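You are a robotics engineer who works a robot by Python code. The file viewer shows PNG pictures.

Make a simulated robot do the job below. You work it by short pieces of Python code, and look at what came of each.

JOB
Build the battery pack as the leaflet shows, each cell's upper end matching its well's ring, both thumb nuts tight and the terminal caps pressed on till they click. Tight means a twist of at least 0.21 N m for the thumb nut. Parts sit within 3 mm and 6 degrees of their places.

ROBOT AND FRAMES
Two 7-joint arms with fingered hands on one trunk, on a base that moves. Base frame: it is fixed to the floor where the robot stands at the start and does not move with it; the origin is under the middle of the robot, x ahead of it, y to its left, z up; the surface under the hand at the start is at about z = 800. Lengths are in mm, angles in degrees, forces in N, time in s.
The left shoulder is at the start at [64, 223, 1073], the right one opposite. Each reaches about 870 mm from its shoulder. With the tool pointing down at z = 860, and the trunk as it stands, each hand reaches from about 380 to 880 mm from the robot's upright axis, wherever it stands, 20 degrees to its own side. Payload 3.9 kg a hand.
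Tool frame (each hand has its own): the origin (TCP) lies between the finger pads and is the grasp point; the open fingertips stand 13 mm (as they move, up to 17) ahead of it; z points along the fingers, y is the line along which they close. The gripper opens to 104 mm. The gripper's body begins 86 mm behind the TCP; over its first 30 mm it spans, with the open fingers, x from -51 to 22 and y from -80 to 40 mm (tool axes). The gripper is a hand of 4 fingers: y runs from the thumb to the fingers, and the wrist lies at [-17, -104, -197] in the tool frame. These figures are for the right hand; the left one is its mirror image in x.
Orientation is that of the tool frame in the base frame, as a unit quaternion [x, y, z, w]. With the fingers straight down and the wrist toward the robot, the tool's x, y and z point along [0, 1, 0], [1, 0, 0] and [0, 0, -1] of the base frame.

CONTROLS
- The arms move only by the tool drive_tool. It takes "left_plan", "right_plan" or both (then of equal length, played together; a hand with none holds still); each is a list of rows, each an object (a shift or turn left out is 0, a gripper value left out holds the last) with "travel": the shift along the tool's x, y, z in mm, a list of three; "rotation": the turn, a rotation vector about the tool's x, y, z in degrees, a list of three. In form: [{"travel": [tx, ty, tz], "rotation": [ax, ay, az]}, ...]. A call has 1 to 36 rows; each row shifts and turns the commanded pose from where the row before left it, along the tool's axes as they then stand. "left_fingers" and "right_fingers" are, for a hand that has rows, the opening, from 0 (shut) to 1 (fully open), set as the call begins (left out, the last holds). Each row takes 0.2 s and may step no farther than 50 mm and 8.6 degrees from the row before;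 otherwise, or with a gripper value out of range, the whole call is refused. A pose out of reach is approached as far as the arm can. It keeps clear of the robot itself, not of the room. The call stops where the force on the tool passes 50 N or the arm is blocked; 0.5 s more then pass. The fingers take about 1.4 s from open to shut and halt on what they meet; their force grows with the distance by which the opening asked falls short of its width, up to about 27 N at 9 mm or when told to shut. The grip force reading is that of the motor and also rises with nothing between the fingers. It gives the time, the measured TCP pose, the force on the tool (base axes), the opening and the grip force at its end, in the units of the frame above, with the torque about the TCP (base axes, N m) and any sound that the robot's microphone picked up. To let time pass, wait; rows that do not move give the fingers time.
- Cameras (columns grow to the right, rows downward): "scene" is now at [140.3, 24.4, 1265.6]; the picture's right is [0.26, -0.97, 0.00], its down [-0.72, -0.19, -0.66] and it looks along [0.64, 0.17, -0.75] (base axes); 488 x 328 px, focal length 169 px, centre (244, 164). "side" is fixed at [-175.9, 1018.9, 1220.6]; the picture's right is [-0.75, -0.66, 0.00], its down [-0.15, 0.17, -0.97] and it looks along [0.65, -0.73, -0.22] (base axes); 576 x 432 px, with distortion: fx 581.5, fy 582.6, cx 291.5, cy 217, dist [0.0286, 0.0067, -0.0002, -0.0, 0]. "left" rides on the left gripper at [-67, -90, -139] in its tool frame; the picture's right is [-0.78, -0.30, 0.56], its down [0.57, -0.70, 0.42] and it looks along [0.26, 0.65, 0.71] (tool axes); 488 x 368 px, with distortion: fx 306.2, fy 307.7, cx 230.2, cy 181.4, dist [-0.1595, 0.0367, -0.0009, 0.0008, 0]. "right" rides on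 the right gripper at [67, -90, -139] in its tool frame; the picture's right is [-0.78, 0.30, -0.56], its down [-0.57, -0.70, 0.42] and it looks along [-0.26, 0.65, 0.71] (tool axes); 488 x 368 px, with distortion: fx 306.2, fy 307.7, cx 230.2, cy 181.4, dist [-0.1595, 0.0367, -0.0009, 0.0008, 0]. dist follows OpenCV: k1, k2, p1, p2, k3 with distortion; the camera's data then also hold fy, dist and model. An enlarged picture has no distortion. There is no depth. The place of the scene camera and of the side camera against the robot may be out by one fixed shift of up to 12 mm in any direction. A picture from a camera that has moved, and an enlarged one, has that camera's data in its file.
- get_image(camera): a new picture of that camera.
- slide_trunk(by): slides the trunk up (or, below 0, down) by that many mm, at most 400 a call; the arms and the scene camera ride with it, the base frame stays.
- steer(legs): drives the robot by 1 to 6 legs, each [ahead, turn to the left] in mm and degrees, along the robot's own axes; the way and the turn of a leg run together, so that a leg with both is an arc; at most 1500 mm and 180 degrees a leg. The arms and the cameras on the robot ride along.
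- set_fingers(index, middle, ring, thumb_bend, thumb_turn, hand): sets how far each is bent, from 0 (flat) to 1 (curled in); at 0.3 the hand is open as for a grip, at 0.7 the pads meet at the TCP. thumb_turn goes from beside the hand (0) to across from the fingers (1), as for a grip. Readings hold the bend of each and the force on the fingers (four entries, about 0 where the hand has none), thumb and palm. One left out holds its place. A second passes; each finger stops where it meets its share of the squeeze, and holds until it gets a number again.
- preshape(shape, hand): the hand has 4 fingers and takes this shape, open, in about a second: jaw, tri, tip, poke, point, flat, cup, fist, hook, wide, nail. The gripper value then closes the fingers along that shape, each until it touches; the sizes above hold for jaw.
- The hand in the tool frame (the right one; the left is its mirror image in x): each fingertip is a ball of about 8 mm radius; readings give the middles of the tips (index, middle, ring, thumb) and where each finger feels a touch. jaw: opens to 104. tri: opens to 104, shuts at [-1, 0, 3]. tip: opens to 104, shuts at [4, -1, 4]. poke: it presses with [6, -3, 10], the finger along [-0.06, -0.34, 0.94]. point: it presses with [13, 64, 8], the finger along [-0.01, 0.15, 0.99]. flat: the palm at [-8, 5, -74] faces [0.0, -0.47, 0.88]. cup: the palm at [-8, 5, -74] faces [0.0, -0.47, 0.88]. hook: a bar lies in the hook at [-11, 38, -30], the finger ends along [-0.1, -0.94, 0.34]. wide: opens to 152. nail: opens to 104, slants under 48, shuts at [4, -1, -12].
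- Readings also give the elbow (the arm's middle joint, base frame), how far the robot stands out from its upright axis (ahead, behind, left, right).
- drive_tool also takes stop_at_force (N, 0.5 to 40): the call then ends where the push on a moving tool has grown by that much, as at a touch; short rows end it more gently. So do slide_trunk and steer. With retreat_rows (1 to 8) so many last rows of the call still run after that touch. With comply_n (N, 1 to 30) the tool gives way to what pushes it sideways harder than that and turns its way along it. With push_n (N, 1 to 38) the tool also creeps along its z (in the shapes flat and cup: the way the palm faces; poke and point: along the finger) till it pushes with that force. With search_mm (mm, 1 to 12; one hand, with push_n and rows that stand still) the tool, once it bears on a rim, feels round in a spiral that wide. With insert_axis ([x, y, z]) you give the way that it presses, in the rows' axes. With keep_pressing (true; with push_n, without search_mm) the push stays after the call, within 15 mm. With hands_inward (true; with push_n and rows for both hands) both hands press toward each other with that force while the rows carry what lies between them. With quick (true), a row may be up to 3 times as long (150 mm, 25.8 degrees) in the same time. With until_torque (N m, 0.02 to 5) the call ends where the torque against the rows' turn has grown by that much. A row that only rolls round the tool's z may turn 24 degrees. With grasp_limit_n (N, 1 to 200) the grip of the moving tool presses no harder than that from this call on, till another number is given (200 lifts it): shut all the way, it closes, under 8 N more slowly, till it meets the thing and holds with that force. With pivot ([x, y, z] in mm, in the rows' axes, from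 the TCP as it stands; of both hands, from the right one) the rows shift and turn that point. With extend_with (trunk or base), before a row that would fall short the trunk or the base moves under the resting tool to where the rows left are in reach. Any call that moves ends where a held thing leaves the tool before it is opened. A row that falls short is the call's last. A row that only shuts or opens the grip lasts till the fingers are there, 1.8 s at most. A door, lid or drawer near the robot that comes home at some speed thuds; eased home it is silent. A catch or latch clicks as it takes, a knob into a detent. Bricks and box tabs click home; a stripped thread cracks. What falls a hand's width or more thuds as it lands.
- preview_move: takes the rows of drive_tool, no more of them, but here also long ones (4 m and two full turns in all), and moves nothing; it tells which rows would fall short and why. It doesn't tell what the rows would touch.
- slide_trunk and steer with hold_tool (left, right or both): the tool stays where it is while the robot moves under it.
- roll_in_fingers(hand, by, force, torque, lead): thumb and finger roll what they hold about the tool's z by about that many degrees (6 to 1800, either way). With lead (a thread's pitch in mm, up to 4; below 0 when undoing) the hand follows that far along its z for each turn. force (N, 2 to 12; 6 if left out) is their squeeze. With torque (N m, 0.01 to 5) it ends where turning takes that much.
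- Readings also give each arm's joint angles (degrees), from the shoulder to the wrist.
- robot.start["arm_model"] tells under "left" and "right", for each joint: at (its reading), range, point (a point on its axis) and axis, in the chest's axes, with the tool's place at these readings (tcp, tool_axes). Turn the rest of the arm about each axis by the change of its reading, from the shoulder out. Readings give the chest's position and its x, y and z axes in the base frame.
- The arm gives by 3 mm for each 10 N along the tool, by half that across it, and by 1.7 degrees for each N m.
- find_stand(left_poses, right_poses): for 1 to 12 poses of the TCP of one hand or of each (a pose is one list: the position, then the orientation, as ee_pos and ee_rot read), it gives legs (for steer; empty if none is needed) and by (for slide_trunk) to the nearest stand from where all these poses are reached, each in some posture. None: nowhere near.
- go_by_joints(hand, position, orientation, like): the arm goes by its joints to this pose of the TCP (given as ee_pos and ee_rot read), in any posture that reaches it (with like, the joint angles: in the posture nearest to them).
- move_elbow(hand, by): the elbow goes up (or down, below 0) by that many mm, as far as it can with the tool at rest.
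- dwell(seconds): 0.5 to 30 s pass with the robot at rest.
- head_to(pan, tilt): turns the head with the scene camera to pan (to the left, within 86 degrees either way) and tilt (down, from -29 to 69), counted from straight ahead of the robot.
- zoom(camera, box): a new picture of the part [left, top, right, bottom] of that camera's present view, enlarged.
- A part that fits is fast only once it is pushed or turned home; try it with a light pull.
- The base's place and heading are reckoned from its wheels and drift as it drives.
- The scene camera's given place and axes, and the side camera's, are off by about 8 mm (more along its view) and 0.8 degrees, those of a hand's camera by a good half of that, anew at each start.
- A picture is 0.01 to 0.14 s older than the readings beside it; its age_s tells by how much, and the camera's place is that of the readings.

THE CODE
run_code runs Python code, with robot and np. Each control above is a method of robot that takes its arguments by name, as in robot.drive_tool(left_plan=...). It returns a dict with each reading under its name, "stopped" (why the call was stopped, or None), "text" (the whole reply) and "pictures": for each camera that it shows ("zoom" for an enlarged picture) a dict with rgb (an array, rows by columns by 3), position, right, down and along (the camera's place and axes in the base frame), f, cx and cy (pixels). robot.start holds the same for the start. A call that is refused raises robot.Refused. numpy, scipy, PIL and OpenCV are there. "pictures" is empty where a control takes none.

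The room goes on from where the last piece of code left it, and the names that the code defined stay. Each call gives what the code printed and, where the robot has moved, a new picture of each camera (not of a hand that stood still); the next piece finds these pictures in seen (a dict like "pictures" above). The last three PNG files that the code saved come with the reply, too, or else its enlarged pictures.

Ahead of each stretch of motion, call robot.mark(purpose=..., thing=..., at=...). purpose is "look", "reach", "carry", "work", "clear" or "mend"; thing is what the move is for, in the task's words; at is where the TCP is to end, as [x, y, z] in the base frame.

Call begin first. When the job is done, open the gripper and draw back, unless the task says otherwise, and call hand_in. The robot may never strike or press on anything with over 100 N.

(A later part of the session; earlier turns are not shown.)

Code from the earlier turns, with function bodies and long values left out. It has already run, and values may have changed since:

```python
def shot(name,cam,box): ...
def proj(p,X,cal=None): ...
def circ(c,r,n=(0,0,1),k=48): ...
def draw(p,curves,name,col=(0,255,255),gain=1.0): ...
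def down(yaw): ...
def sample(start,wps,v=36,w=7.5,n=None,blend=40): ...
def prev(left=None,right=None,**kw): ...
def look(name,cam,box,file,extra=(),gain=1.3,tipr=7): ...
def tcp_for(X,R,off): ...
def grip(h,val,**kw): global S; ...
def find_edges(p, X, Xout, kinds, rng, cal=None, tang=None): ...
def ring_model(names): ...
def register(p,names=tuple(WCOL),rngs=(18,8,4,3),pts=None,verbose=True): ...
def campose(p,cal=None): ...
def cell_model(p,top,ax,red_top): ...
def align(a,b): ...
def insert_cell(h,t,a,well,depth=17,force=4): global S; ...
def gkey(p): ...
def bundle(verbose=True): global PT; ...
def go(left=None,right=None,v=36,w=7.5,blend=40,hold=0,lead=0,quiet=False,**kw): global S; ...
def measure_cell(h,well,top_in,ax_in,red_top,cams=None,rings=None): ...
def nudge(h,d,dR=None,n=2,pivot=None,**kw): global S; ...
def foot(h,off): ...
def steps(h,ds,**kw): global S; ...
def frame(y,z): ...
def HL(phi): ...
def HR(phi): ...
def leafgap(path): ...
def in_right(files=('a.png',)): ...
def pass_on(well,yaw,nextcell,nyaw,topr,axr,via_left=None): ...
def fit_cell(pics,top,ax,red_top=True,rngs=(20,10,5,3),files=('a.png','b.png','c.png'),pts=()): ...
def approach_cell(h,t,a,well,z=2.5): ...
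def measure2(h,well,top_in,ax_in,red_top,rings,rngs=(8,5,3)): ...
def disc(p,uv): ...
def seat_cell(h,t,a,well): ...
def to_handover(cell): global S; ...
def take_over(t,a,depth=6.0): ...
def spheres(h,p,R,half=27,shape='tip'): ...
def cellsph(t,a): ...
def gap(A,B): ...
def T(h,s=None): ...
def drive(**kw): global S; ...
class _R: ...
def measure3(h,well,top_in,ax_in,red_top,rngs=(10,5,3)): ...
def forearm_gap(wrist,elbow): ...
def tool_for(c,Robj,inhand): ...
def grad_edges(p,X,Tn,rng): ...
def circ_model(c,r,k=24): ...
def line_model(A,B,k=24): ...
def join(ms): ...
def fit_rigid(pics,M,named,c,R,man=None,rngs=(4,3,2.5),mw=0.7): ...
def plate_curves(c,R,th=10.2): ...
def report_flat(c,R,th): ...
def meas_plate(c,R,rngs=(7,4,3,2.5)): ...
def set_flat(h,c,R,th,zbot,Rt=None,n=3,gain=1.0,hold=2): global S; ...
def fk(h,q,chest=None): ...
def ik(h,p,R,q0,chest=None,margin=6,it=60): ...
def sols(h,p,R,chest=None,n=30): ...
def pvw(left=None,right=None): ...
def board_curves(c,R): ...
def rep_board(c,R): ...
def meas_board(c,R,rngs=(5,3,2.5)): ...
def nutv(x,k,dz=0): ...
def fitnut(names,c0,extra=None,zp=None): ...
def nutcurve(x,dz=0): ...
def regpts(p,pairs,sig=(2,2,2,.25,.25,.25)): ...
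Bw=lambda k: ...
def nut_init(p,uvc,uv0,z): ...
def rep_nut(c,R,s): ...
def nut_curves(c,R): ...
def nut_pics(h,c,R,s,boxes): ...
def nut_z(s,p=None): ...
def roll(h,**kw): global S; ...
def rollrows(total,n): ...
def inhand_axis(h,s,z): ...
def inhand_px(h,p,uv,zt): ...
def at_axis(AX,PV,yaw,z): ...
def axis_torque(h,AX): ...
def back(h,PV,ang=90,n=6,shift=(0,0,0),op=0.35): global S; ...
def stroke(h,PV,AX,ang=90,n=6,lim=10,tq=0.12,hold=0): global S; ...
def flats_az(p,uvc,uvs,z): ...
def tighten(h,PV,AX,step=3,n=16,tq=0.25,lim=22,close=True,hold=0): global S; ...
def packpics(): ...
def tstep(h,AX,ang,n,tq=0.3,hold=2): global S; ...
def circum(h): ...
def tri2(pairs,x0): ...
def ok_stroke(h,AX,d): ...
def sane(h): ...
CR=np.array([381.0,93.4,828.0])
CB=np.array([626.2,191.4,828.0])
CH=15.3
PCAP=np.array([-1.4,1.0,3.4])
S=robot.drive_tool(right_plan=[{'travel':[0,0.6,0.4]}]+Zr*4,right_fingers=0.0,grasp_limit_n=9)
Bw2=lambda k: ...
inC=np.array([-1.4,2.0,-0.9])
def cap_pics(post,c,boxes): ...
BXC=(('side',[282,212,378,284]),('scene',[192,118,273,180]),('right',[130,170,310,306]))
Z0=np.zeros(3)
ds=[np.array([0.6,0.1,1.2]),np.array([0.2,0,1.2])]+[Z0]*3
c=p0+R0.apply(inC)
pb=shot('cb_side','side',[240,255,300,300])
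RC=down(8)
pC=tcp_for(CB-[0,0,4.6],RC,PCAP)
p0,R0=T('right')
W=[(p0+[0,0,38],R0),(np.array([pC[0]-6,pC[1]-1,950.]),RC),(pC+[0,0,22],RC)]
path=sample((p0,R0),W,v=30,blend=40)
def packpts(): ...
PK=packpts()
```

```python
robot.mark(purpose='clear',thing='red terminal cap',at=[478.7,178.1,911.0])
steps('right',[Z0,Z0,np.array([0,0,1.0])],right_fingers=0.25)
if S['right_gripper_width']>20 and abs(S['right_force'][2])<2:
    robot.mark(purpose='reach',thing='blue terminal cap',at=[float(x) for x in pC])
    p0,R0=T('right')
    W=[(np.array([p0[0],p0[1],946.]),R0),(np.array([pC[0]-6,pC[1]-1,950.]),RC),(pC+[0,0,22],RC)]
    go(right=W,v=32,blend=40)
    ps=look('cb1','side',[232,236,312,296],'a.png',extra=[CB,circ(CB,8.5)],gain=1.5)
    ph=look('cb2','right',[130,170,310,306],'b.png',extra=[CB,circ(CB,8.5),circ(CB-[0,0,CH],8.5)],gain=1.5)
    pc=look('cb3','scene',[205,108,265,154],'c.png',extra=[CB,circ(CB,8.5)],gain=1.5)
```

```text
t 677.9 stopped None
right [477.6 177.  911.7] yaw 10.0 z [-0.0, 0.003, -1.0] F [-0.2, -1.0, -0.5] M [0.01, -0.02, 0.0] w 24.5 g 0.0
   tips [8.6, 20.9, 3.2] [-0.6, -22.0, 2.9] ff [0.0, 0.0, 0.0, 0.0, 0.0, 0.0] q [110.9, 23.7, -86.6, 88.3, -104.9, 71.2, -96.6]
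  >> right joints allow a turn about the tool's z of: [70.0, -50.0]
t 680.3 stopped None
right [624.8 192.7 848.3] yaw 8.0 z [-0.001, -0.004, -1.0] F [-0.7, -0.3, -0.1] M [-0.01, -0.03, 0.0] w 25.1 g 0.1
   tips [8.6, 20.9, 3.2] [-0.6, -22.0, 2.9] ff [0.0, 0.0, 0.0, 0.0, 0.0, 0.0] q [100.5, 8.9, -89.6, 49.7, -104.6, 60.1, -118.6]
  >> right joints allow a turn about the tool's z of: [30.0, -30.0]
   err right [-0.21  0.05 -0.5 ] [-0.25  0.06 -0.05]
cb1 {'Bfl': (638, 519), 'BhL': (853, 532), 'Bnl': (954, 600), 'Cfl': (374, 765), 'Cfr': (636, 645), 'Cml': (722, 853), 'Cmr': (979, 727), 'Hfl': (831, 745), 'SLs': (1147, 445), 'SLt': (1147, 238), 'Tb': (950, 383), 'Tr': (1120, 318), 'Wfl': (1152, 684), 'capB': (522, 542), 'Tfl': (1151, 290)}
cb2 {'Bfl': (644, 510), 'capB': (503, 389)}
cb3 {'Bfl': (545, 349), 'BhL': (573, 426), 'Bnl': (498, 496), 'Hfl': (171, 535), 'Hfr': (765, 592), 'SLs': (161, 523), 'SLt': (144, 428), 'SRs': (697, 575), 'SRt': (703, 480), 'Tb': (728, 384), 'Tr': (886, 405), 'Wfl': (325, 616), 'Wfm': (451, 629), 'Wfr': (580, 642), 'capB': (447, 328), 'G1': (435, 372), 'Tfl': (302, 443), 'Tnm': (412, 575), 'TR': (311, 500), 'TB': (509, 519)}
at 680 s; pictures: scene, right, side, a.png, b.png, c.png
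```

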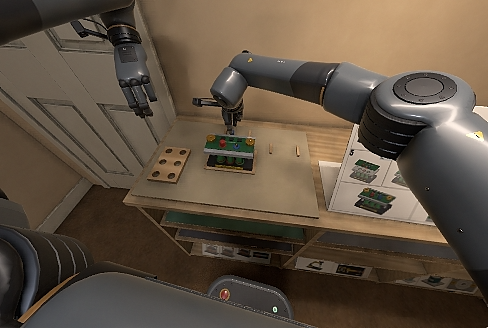

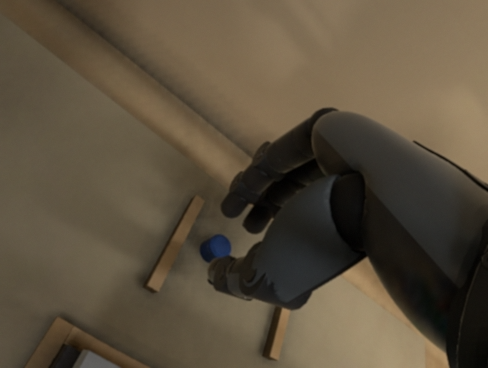

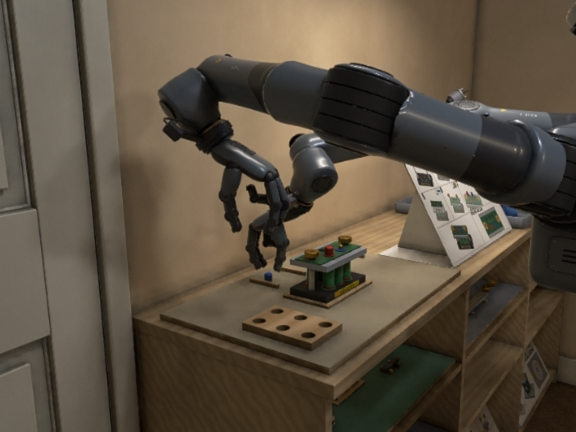

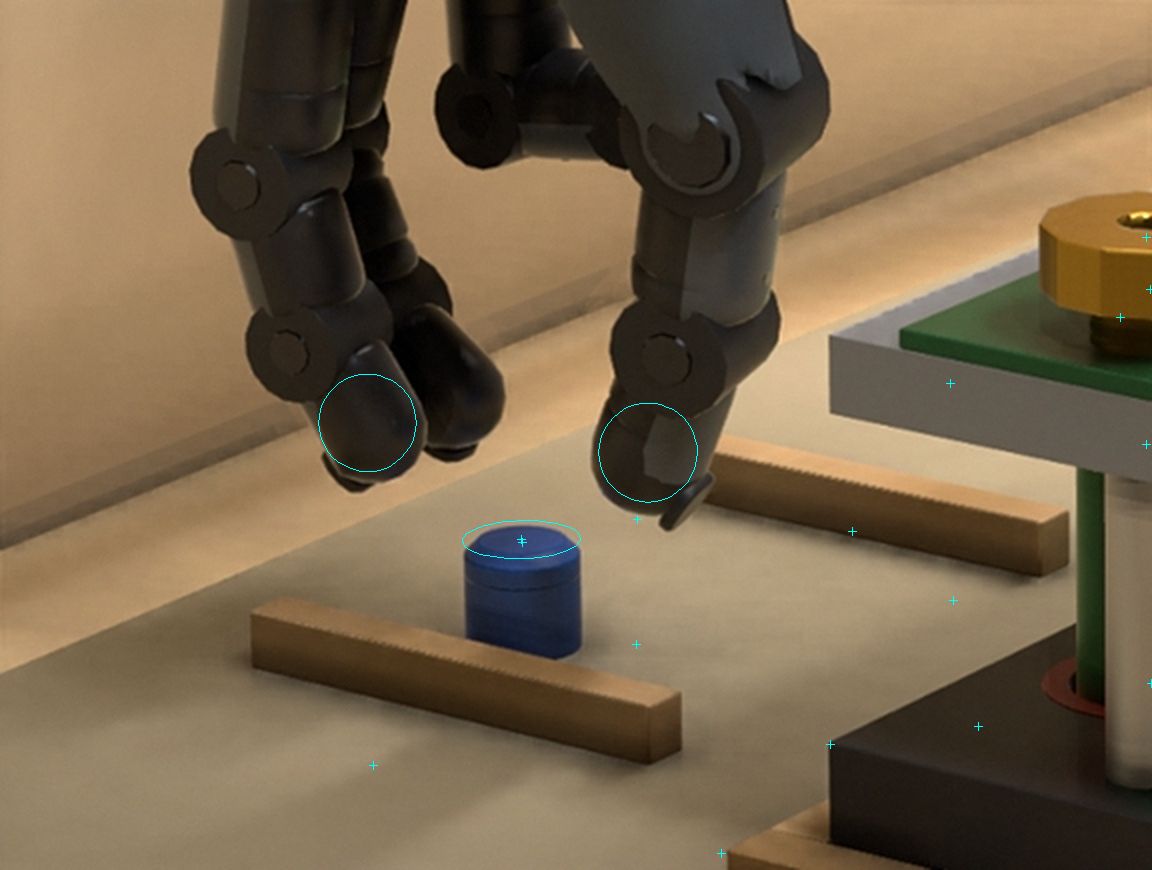

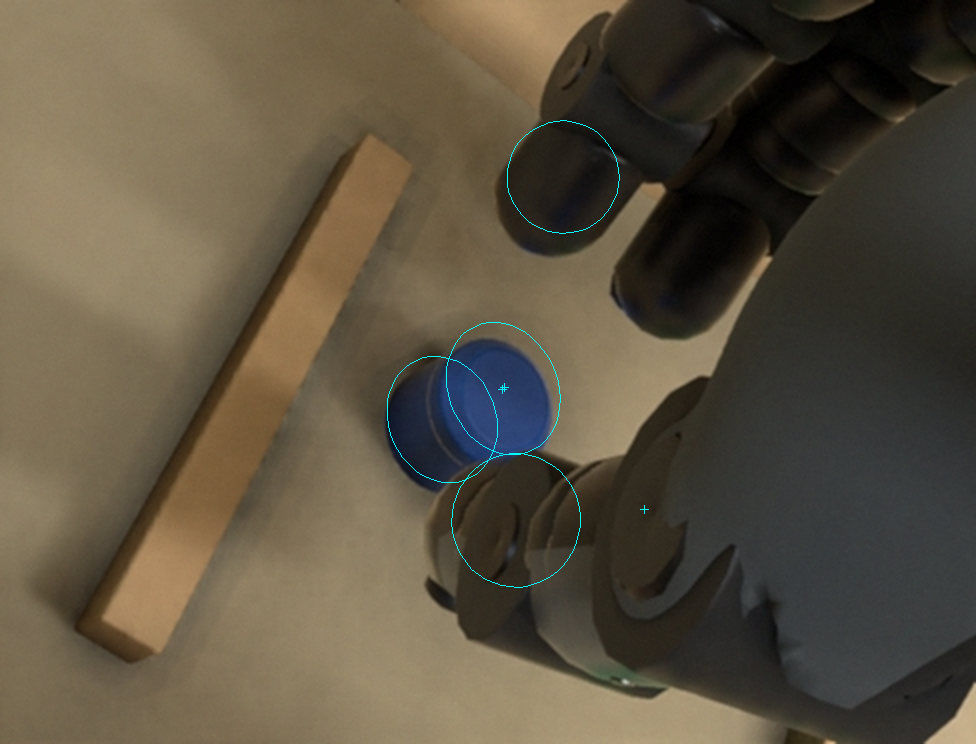

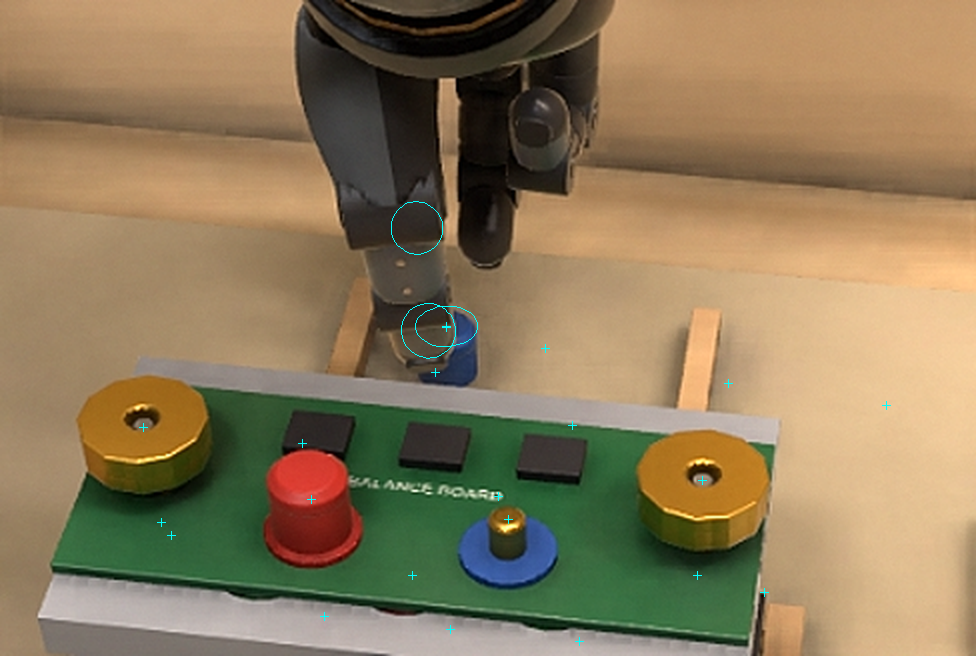

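```python
p0,R0=T('right')
tgt=np.array([p0[0]-0.4,p0[1],827.3])
d=tgt-p0
steps('right',[d*0.3,d*0.35,d*0.25,d*0.1],stop_at_force=3)
if S['stopped'] is None:
    grip('right',0.0,grasp_limit_n=9)
    ps=look('cb1','side',[232,236,312,296],'a.png',extra=[CB,circ(CB,8.5)],gain=1.5)
    ph=look('cb2','right',[130,170,310,306],'b.png',extra=[CB,circ(CB,8.5),circ(CB-[0,0,CH],8.5)],gain=1.5)
    print(S['right_fingertips'])
```

```text
t 681.5 stopped None
right [625.1 190.6 826.9] yaw 8.0 z [-0.001, -0.007, -1.0] F [-0.7, 0.1, -0.5] M [-0.01, 0.01, -0.03] w 25.1 g 0.0
   tips [8.6, 20.9, 3.2] [-0.6, -22.0, 2.9] ff [0.0, 0.1, 0.0, 0.0, 0.0, 0.0] q [98.9, 8.0, -90.8, 49.1, -105.8, 58.5, -117.7]
  >> right joints allow a turn about the tool's z of: [30.0, -30.0]
t 683.0 stopped None
right [624.9 191.  826.8] yaw 8.0 z [-0.001, -0.004, -1.0] F [-0.3, 0.9, 0.2] M [0.02, -0.01, -0.01] w 9.0 g 8.8
   tips [7.9, 11.7, 4.0] [-0.5, -13.5, 3.1] ff [4.1, 4.9, 0.0, 0.0, 7.9, 0.0] q [98.9, 8.0, -90.8, 49.1, -105.8, 58.4, -117.7]
  >> right_touch: [[3.4, 7.5, 4.1], [-7.2, 7.5, 3.5], -, [0.7, -7.5, 2.9]]
  >> right joints allow a turn about the tool's z of: [30.0, -30.0]
cb1 {'Bfl': (638, 519), 'BhL': (853, 532), 'Bnl': (954, 600), 'Cfl': (374, 765), 'Cfr': (636, 645), 'Cml': (722, 853), 'Cmr': (979, 727), 'Hfl': (831, 745), 'SLs': (1147, 445), 'SLt': (1147, 238), 'Tb': (950, 383), 'Tr': (1120, 318), 'Wfl': (1152, 684), 'capB': (522, 542), 'Tfl': (1151, 290)}
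cb2 {'Bfl': (740, 474), 'capB': (590, 340)}
[[7.9, 11.7, 4.0], [-11.1, 10.9, 4.4], [-30.3, -6.9, -59.9], [-0.5, -13.5, 3.1]]
at 683 s; pictures: scene, right, side, a.png, b.png
```

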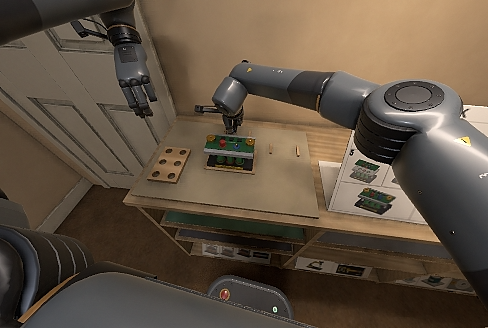

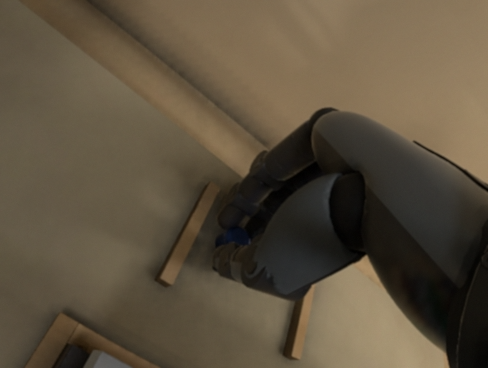

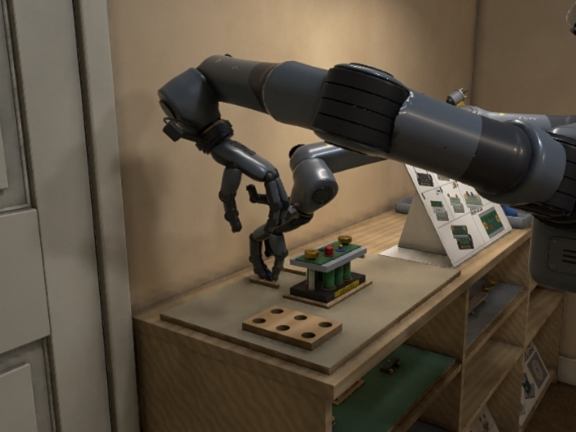

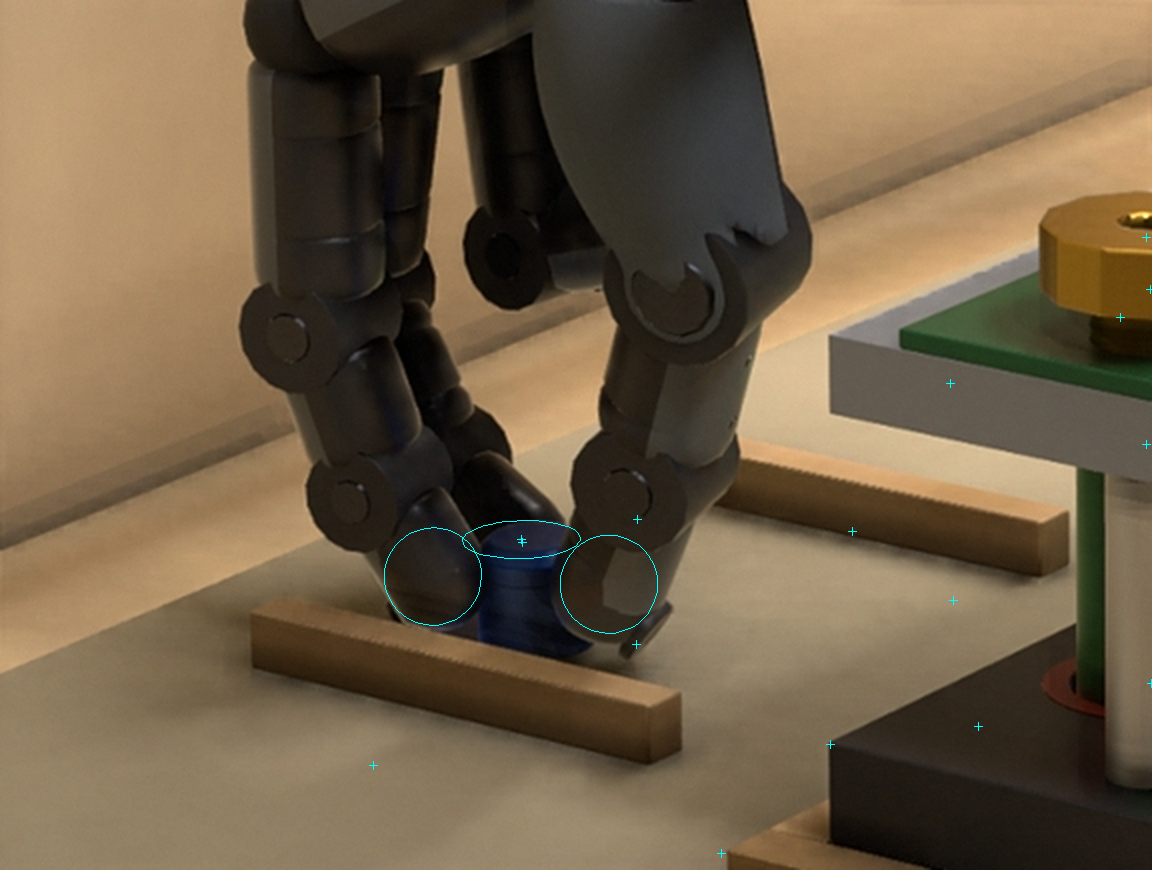

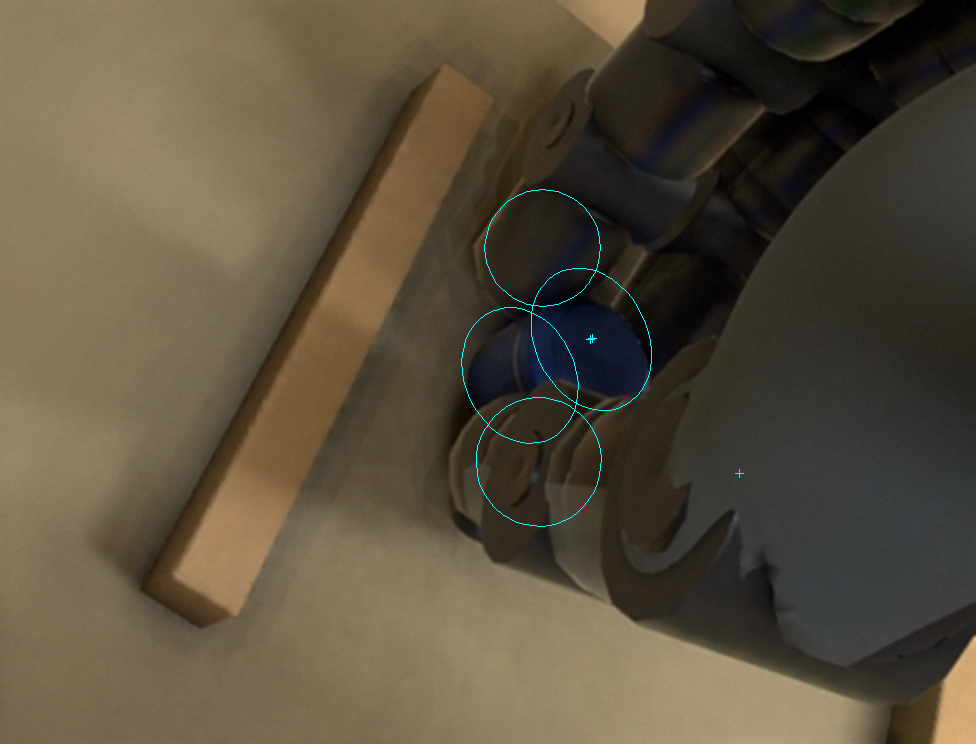

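```python
inC=np.array([-1.4,1.5,-1.0])
RB=down(10)
pB=tcp_for([PT['TB'][0],PT['TB'][1],925.0],RB,inC);print(pB)
robot.mark(purpose='carry',thing='blue terminal cap',at=[float(pB[0]),float(pB[1]),909.5])
p0,R0=T('right')
W=[(np.array([p0[0]-3,p0[1]-1,950.]),R0),(np.array([pB[0],pB[1],952.]),RB),(pB,RB)]
path=sample((p0,R0),W,v=30,blend=40)
print([round(gap(spheres('right',p,R,half=12,shape='tri'),PK),0) for p,R in path], leafgap(path))
go(right=W,v=30,blend=40,hold=2)
p0,R0=T('right');c=p0+R0.apply(inC);print(c, c[2]-CH, c[:2]-PT['TB'][:2])
pics=cap_pics('TB',c,BXC)
```

```text
[481.36 135.65 924.  ]
[np.float64(30.0), np.float64(43.0), np.float64(58.0), np.float64(67.0), np.float64(73.0), np.float64(64.0), np.float64(51.0), np.float64(48.0), np.float64(45.0), np.float64(31.0), np.float64(17.0), np.float64(13.0)] [306, 304, 304, 306, 306, 298, 289, 282, 276, 267, 265, 265]
t 686.0 stopped None
right [478.5 138.9 923.1] yaw 10.1 z [0.001, 0.002, -1.0] F [-0.4, 0.2, 0.7] M [0.01, 0.01, 0.01] w 9.0 g 9.0
   tips [8.2, 10.5, 4.2] [-0.5, -13.5, 3.1] ff [4.3, 4.9, 0.0, 0.0, 7.8, 0.1] q [110.6, 31.8, -86.5, 95.4, -104.4, 71.0, -97.5]
  >> right_touch: [[3.2, 8.4, 3.3], [-7.1, 7.0, 4.4], -, [-0.3, -6.8, 3.4]]
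  >> right joints allow a turn about the tool's z of: [100.0, -50.0]
   err right [-2.86  3.25 -0.9 ] [ 0.09 -0.07  0.07]
[480.22 137.78 924.1 ] 908.8004989383545 [-2.86  3.25]
at 686 s; pictures: scene, right, side, a.png, b.png, c.png
```

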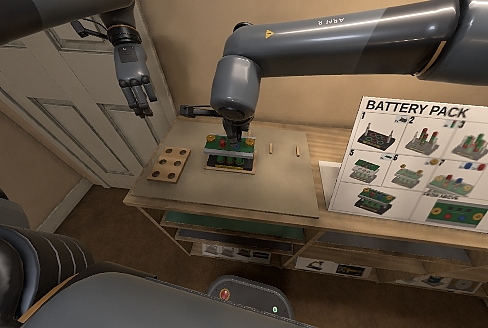

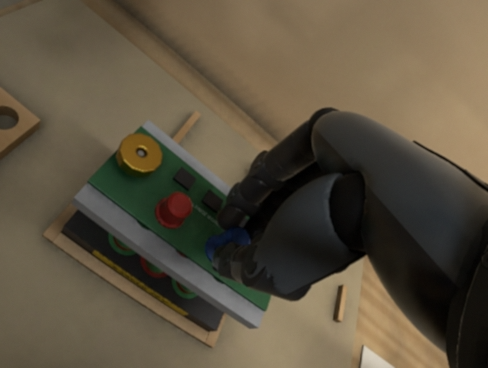

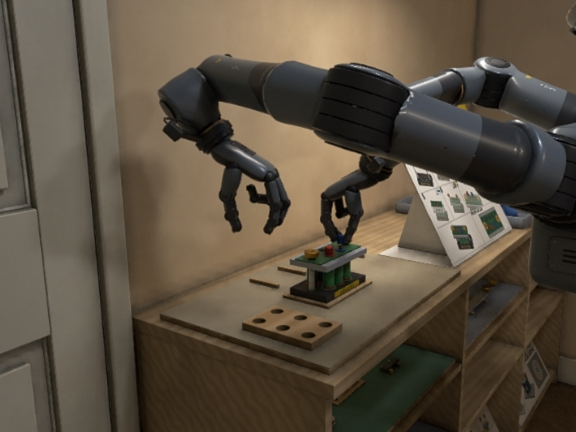

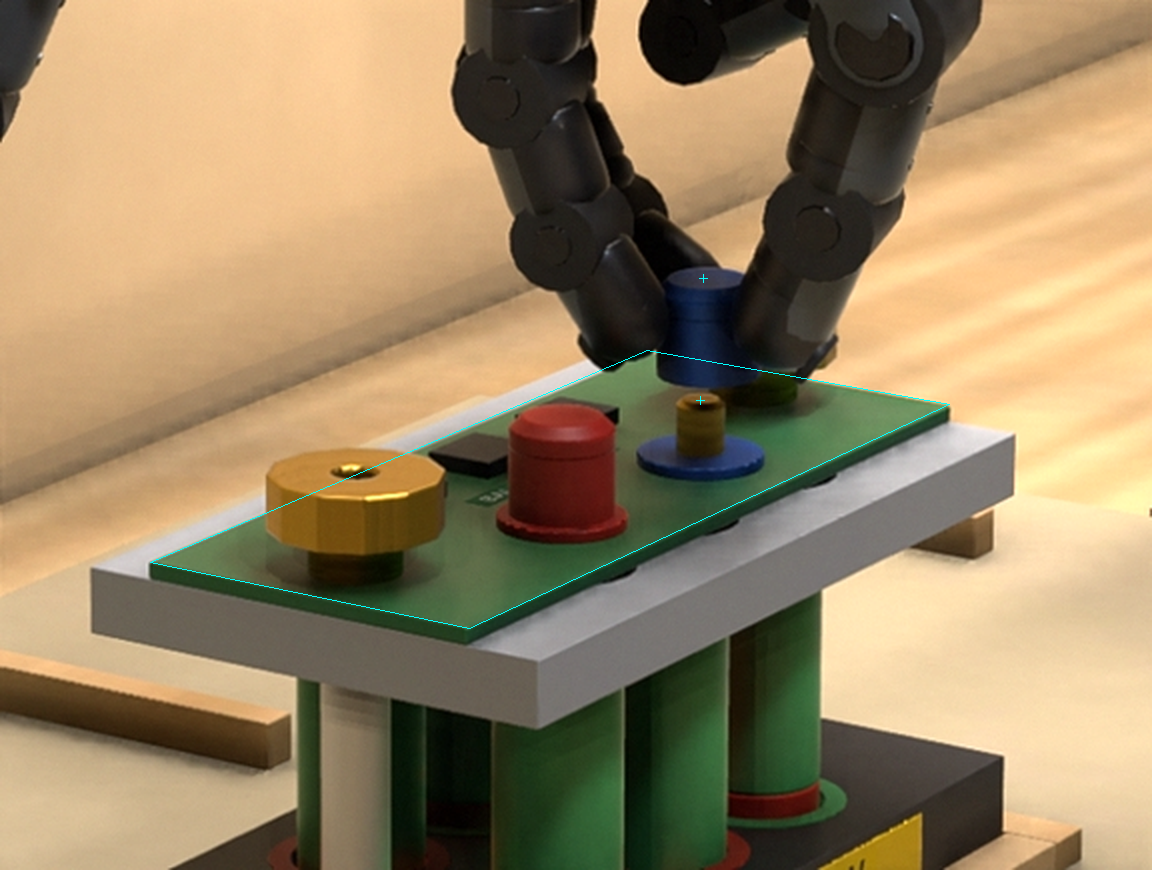

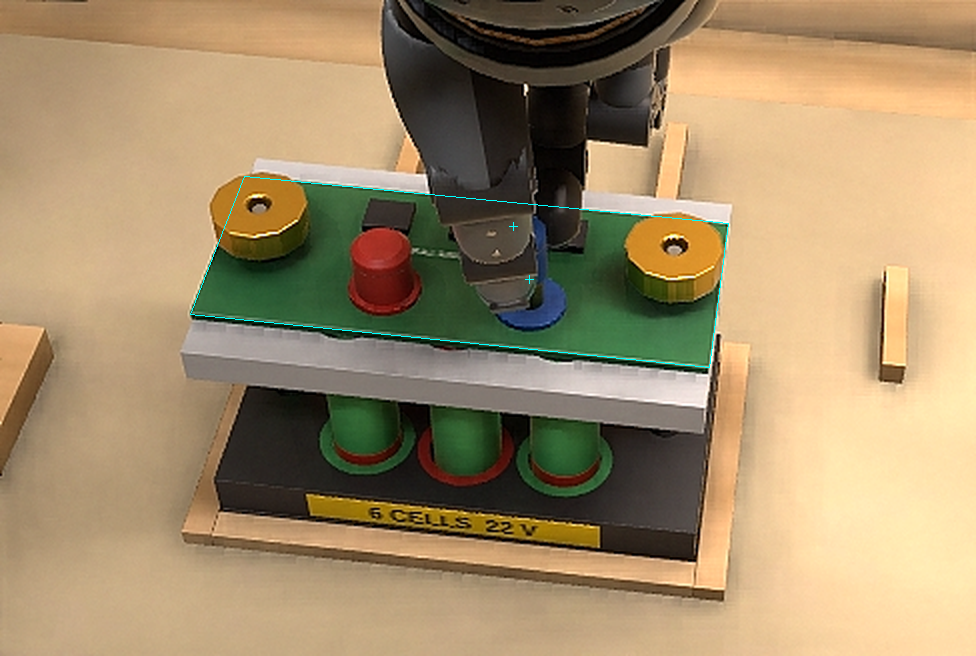

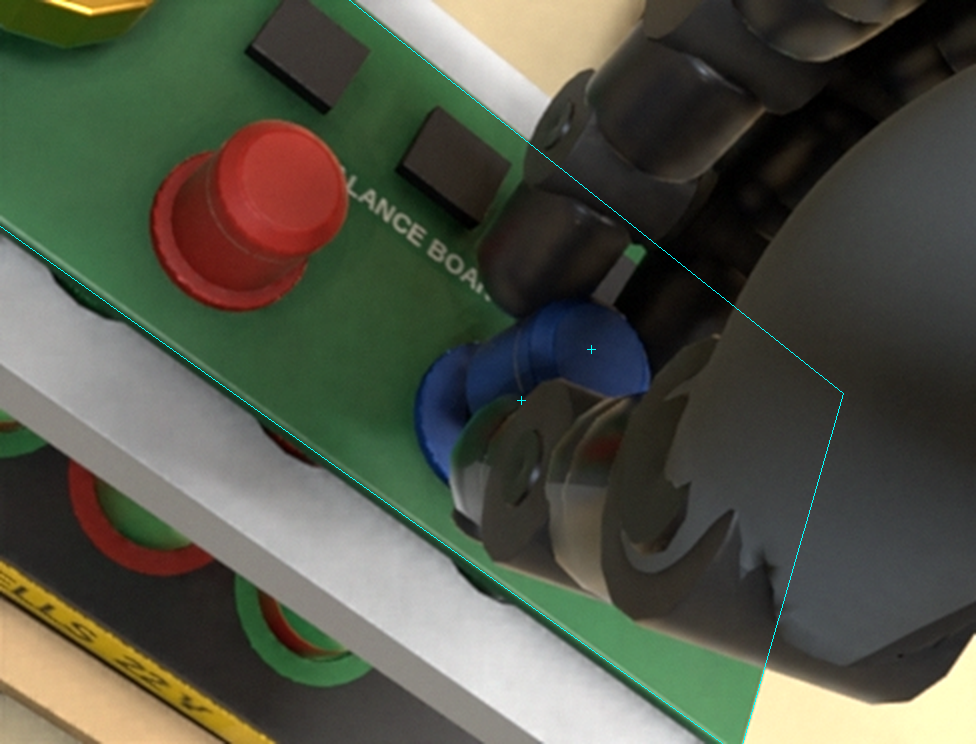

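```python
steps('right',[np.array([1.5,-1.3,-1.2]),np.array([1.4,-1.3,-1.3]),Z0])
p0,R0=T('right');c=p0+R0.apply(inC);print(c, c[2]-CH, c[:2]-PT['TB'][:2])
pics=cap_pics('TB',c,BXC)
# ideal outline of a centred cap at this height
ci=np.array([PT['TB'][0],PT['TB'][1],c[2]])
for p,f in zip(pics,('a.png','b.png','c.png')):
    draw(p,[PT['TB'],circ(ci-[0,0,2],8.5),circ(ci-[0,0,CH],8.5),circ(np.array([*PT['TB'][:2],893.9]),10.5)],f,gain=1.8)
```

```text
t 686.8 stopped None
right [482.3 135.4 919.3] yaw 10.1 z [0.001, 0.002, -1.0] F [-0.1, -0.4, 1.3] M [-0.02, 0.0, 0.0] w 9.0 g 8.9
   tips [8.2, 10.5, 4.2] [-0.5, -13.5, 3.1] ff [4.2, 5.0, 0.0, 0.0, 7.9, 0.1] q [110.2, 32.3, -86.8, 95.5, -104.6, 70.6, -97.8]
  >> right_touch: [[4.1, 8.3, 3.5], [-6.8, 6.8, 4.0], -, [0.3, -7.2, 2.2]]
  >> right joints allow a turn about the tool's z of: [100.0, -50.0]
[484.02 134.28 920.3 ] 905.0004989383544 [ 0.94 -0.25]
at 687 s; pictures: scene, right, side, a.png, b.png, c.png
```

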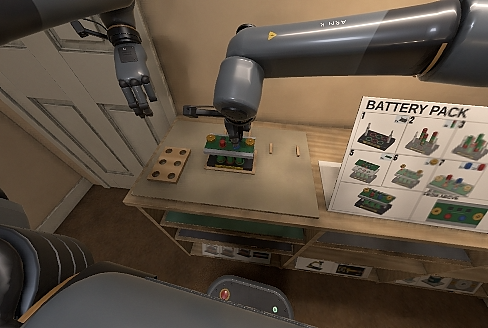

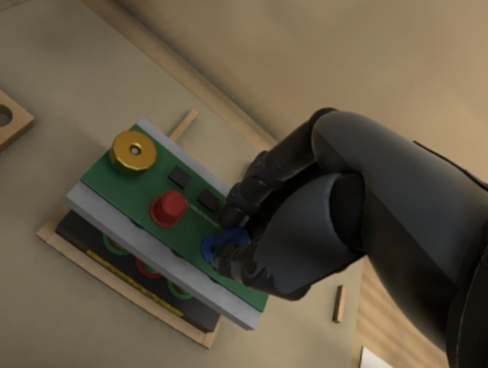

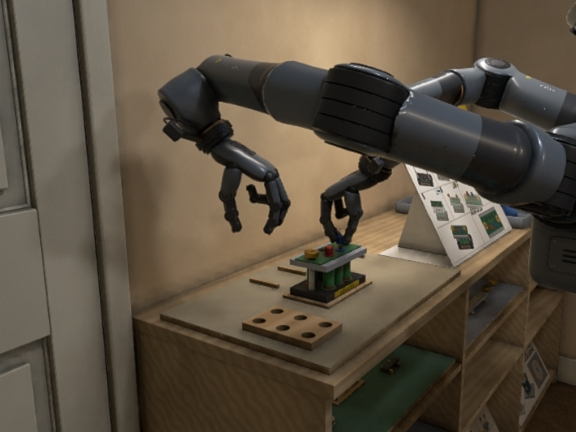

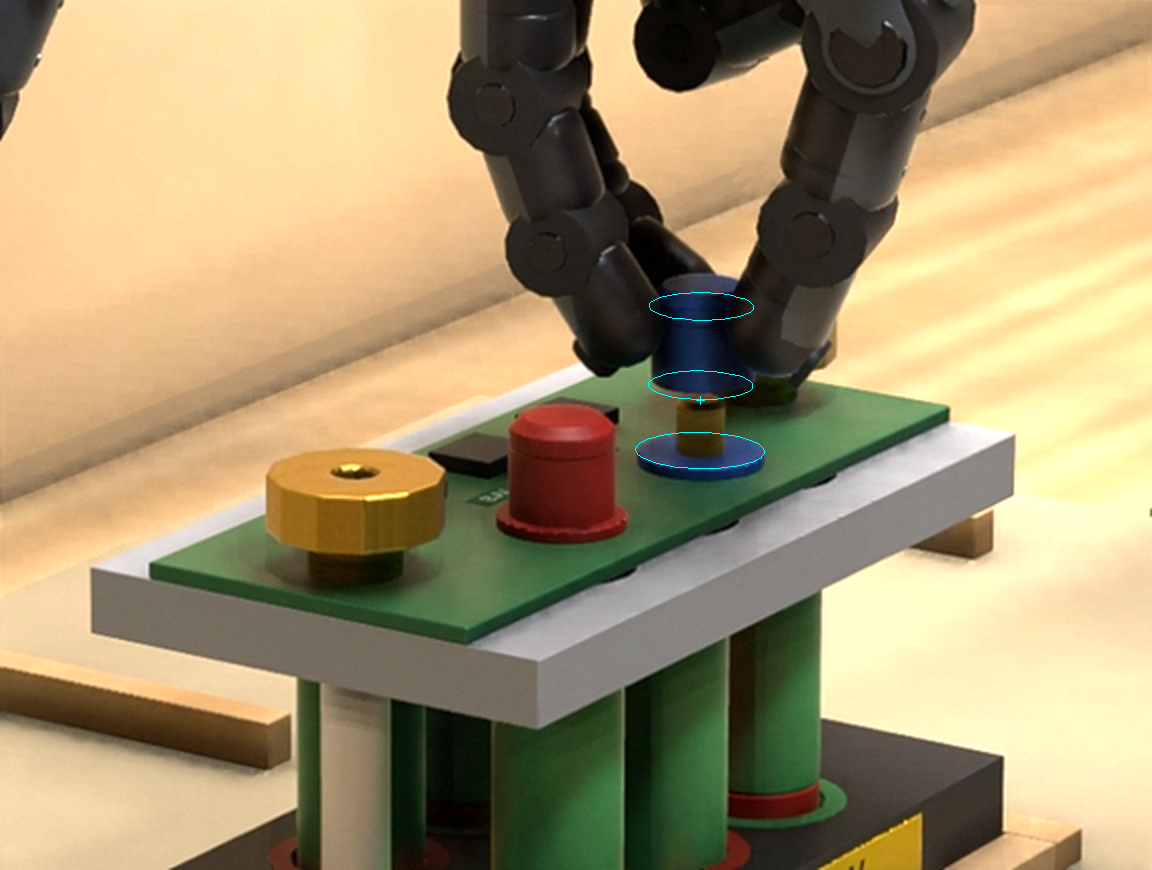

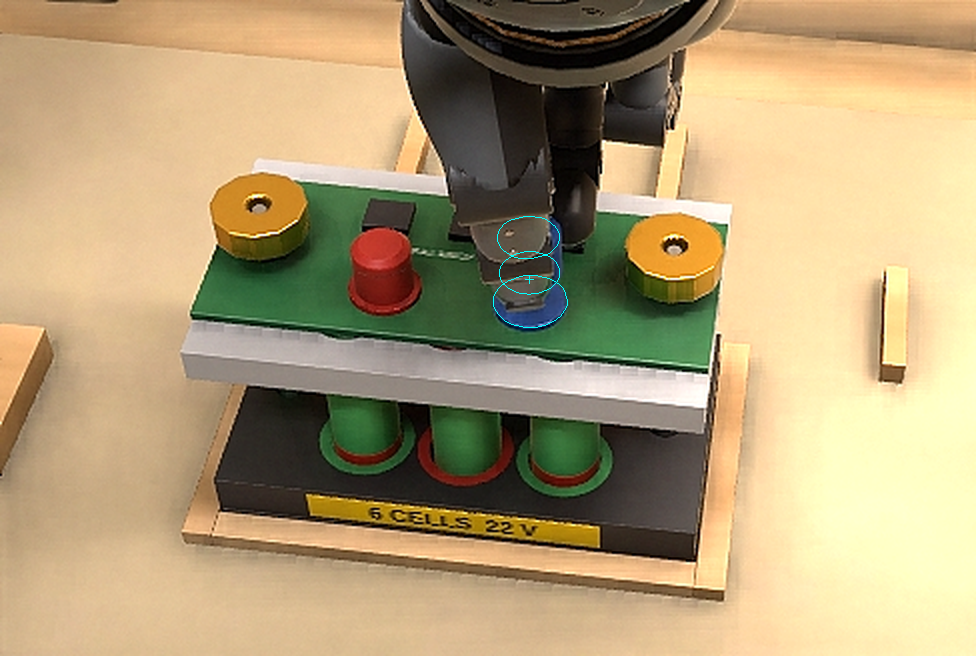

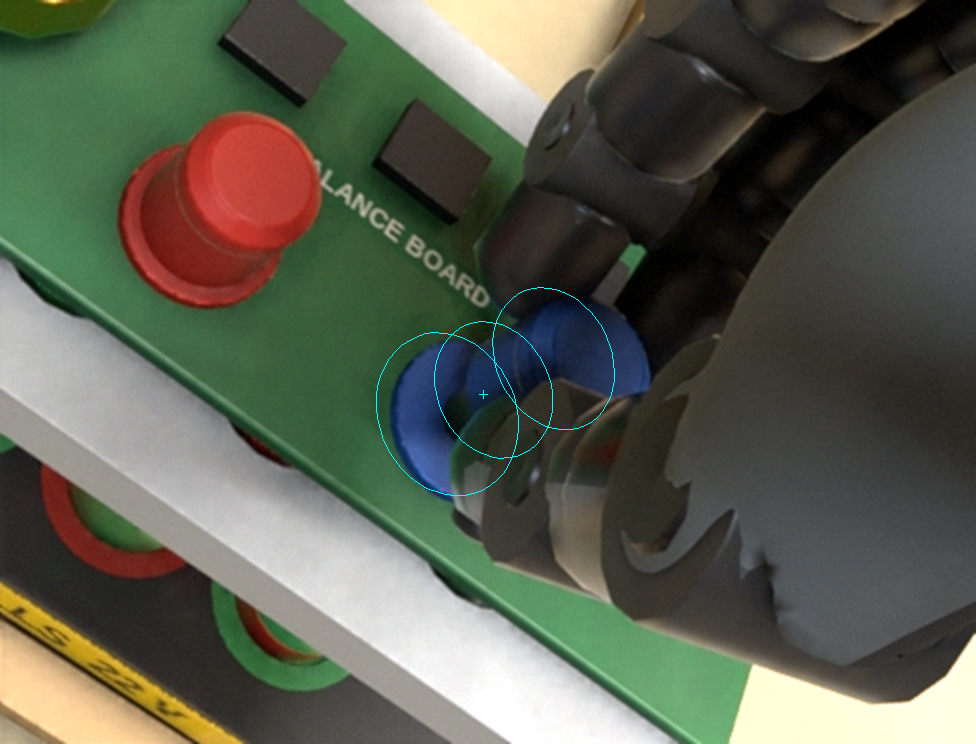

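```python
ds=[np.array([-0.9,0.9,-0.8]),np.array([0,0,-1.2])]+[np.array([0,0,-1.5])]*6
steps('right',ds,stop_at_force=2.5)
p0,R0=T('right');c=p0+R0.apply(inC);print(c, c[2]-CH, c[:2]-PT['TB'][:2])
pics=cap_pics('TB',c,BXC)
```

```text
t 688.8 stopped None
right [482.7 136.3 910.6] yaw 10.1 z [0.001, 0.002, -1.0] F [-0.6, 0.1, 1.1] M [-0.04, -0.04, -0.03] w 10.3 g 9.2
   tips [8.1, 11.7, 3.7] [-1.4, -12.8, 1.8] ff [4.5, 5.2, 0.0, 0.0, 8.2, 0.0] q [109.6, 31.5, -87.5, 95.6, -105.7, 70.0, -96.8]
  >> right_touch: [[4.3, 7.7, 3.5], [-7.6, 7.0, 3.8], -, [-1.0, -6.5, 1.8]]
  >> right joints allow a turn about the tool's z of: [100.0, -50.0]
[484.42 135.18 911.6 ] 896.3004989383545 [1.34 0.65]
at 689 s; pictures: scene, right, side, a.png, b.png, c.png
```

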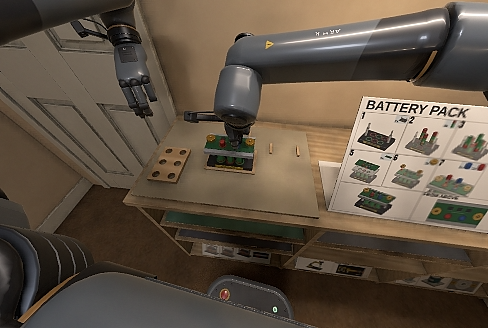

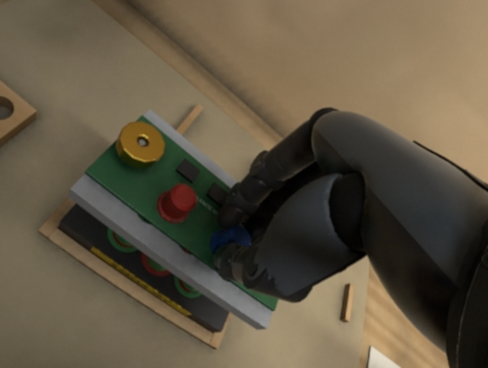

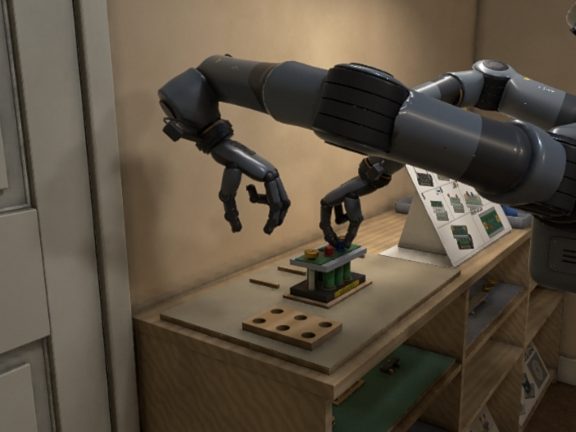

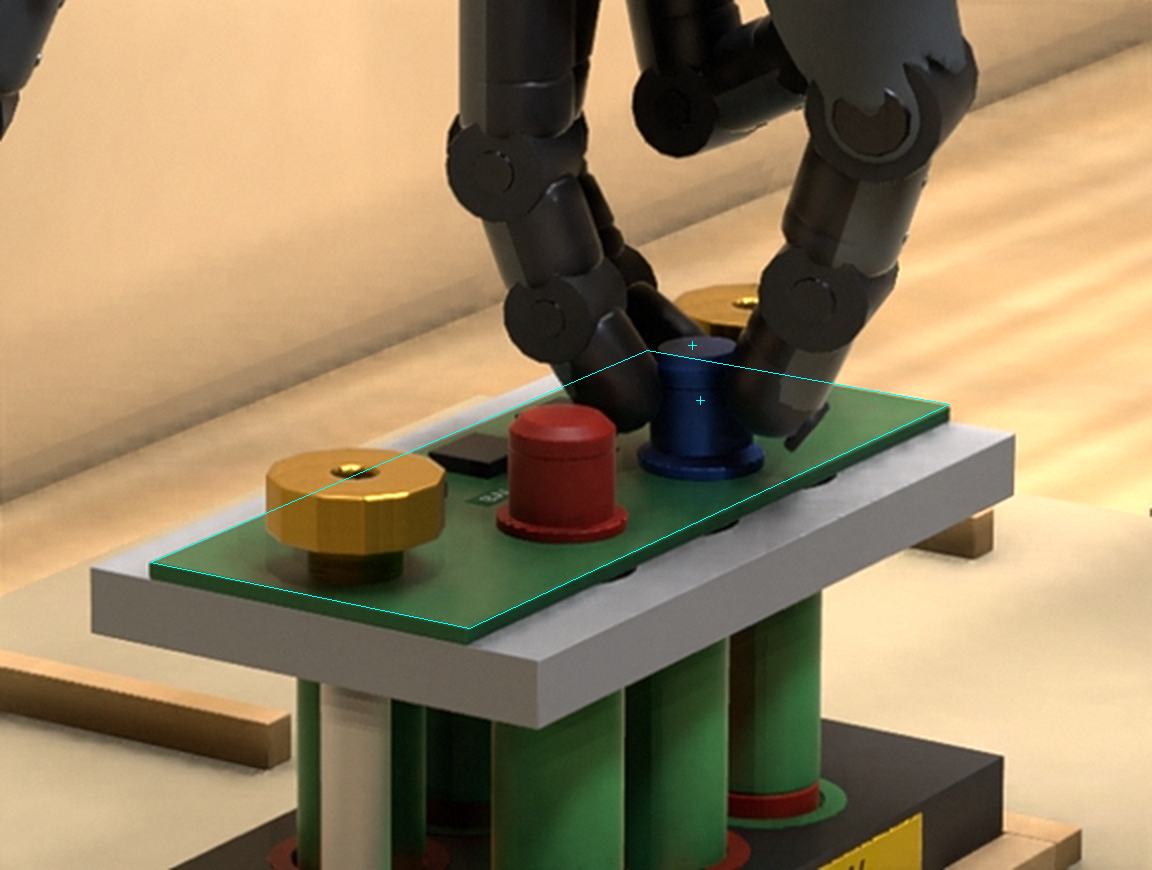

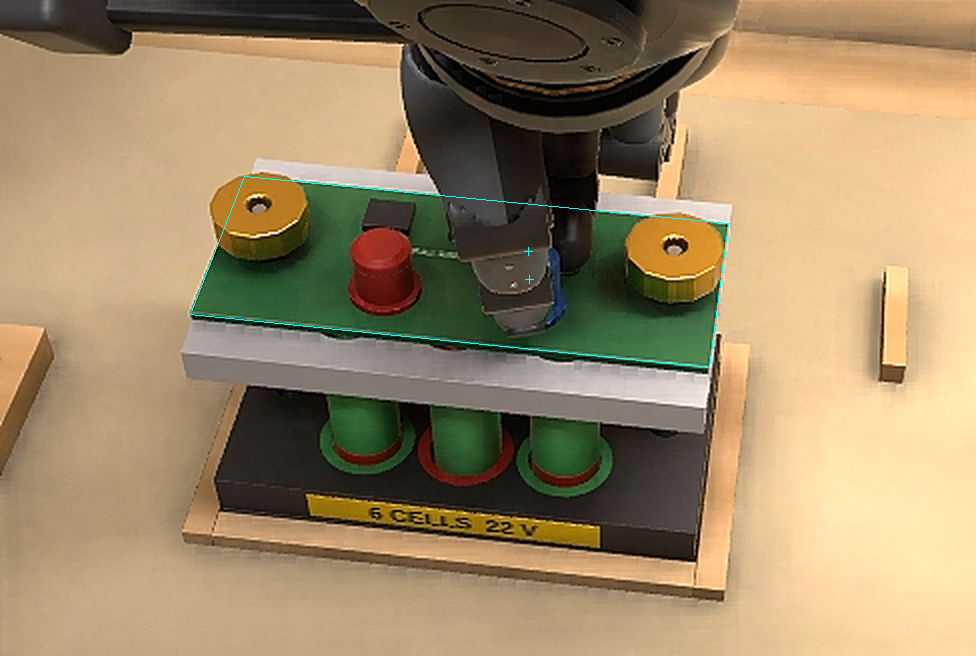

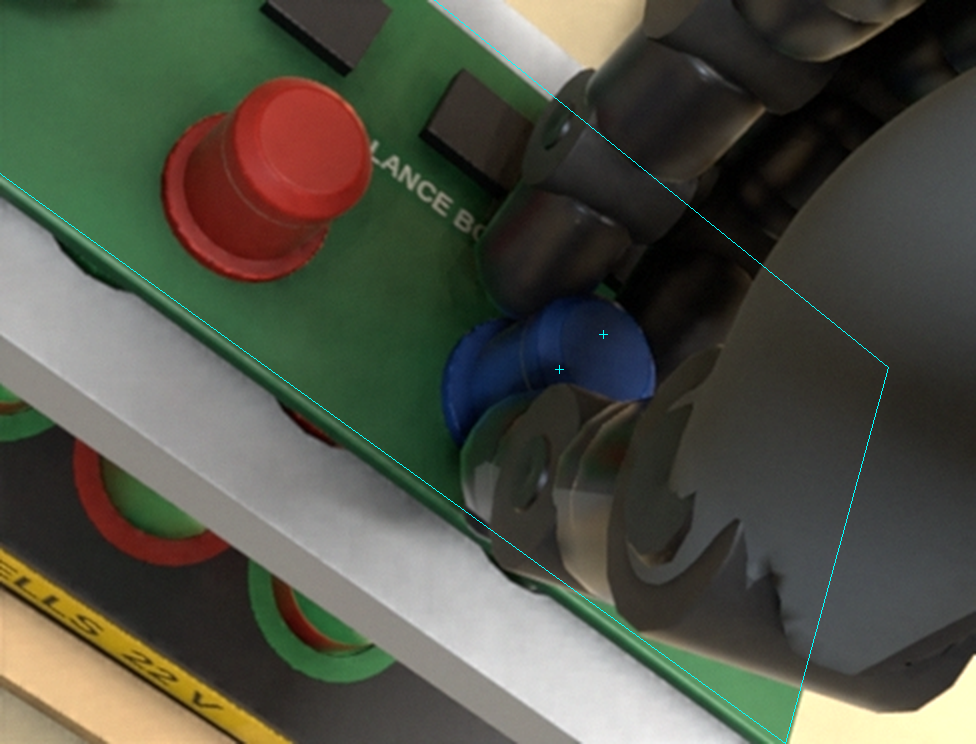

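```python
robot.mark(purpose='work',thing='blue terminal cap',at=[482.0,136.0,906.0])
ds=[Z0]*6+[np.array([0,0,-1.07])]*8+[Z0]*2
steps('right',ds,right_fingers=0.0,grasp_limit_n=27,stop_at_force=18)
p0,R0=T('right');c=p0+R0.apply(inC);print(c, c[2]-CH, S['right_mean force'])
pics=cap_pics('TB',c,BXC)
```

```text
t 692.1 stopped None
right [481.7 135.6 905.4] yaw 10.0 z [0.004, 0.002, -1.0] F [-0.8, 1.0, 9.3] M [-0.03, -0.1, -0.01] w 7.2 g 26.7
   tips [8.1, 10.0, 2.5] [0.4, -12.4, 1.4] ff [14.0, 16.2, 0.0, 0.1, 25.5, 0.0] q [109.3, 31.3, -87.8, 95.7, -106.4, 69.7, -96.3]
  >> right_touch: [[4.3, 8.0, 2.9], [-7.9, 7.4, 6.4], -, [-0.4, -7.2, 2.0]]
  >> right joints allow a turn about the tool's z of: [100.0, -50.0]
  >> heard: snap
[483.42 134.48 906.41] 891.1050579378331 [-1.09, 0.41, 9.23]
at 692 s; pictures: scene, right, side, a.png, b.png, c.png
```

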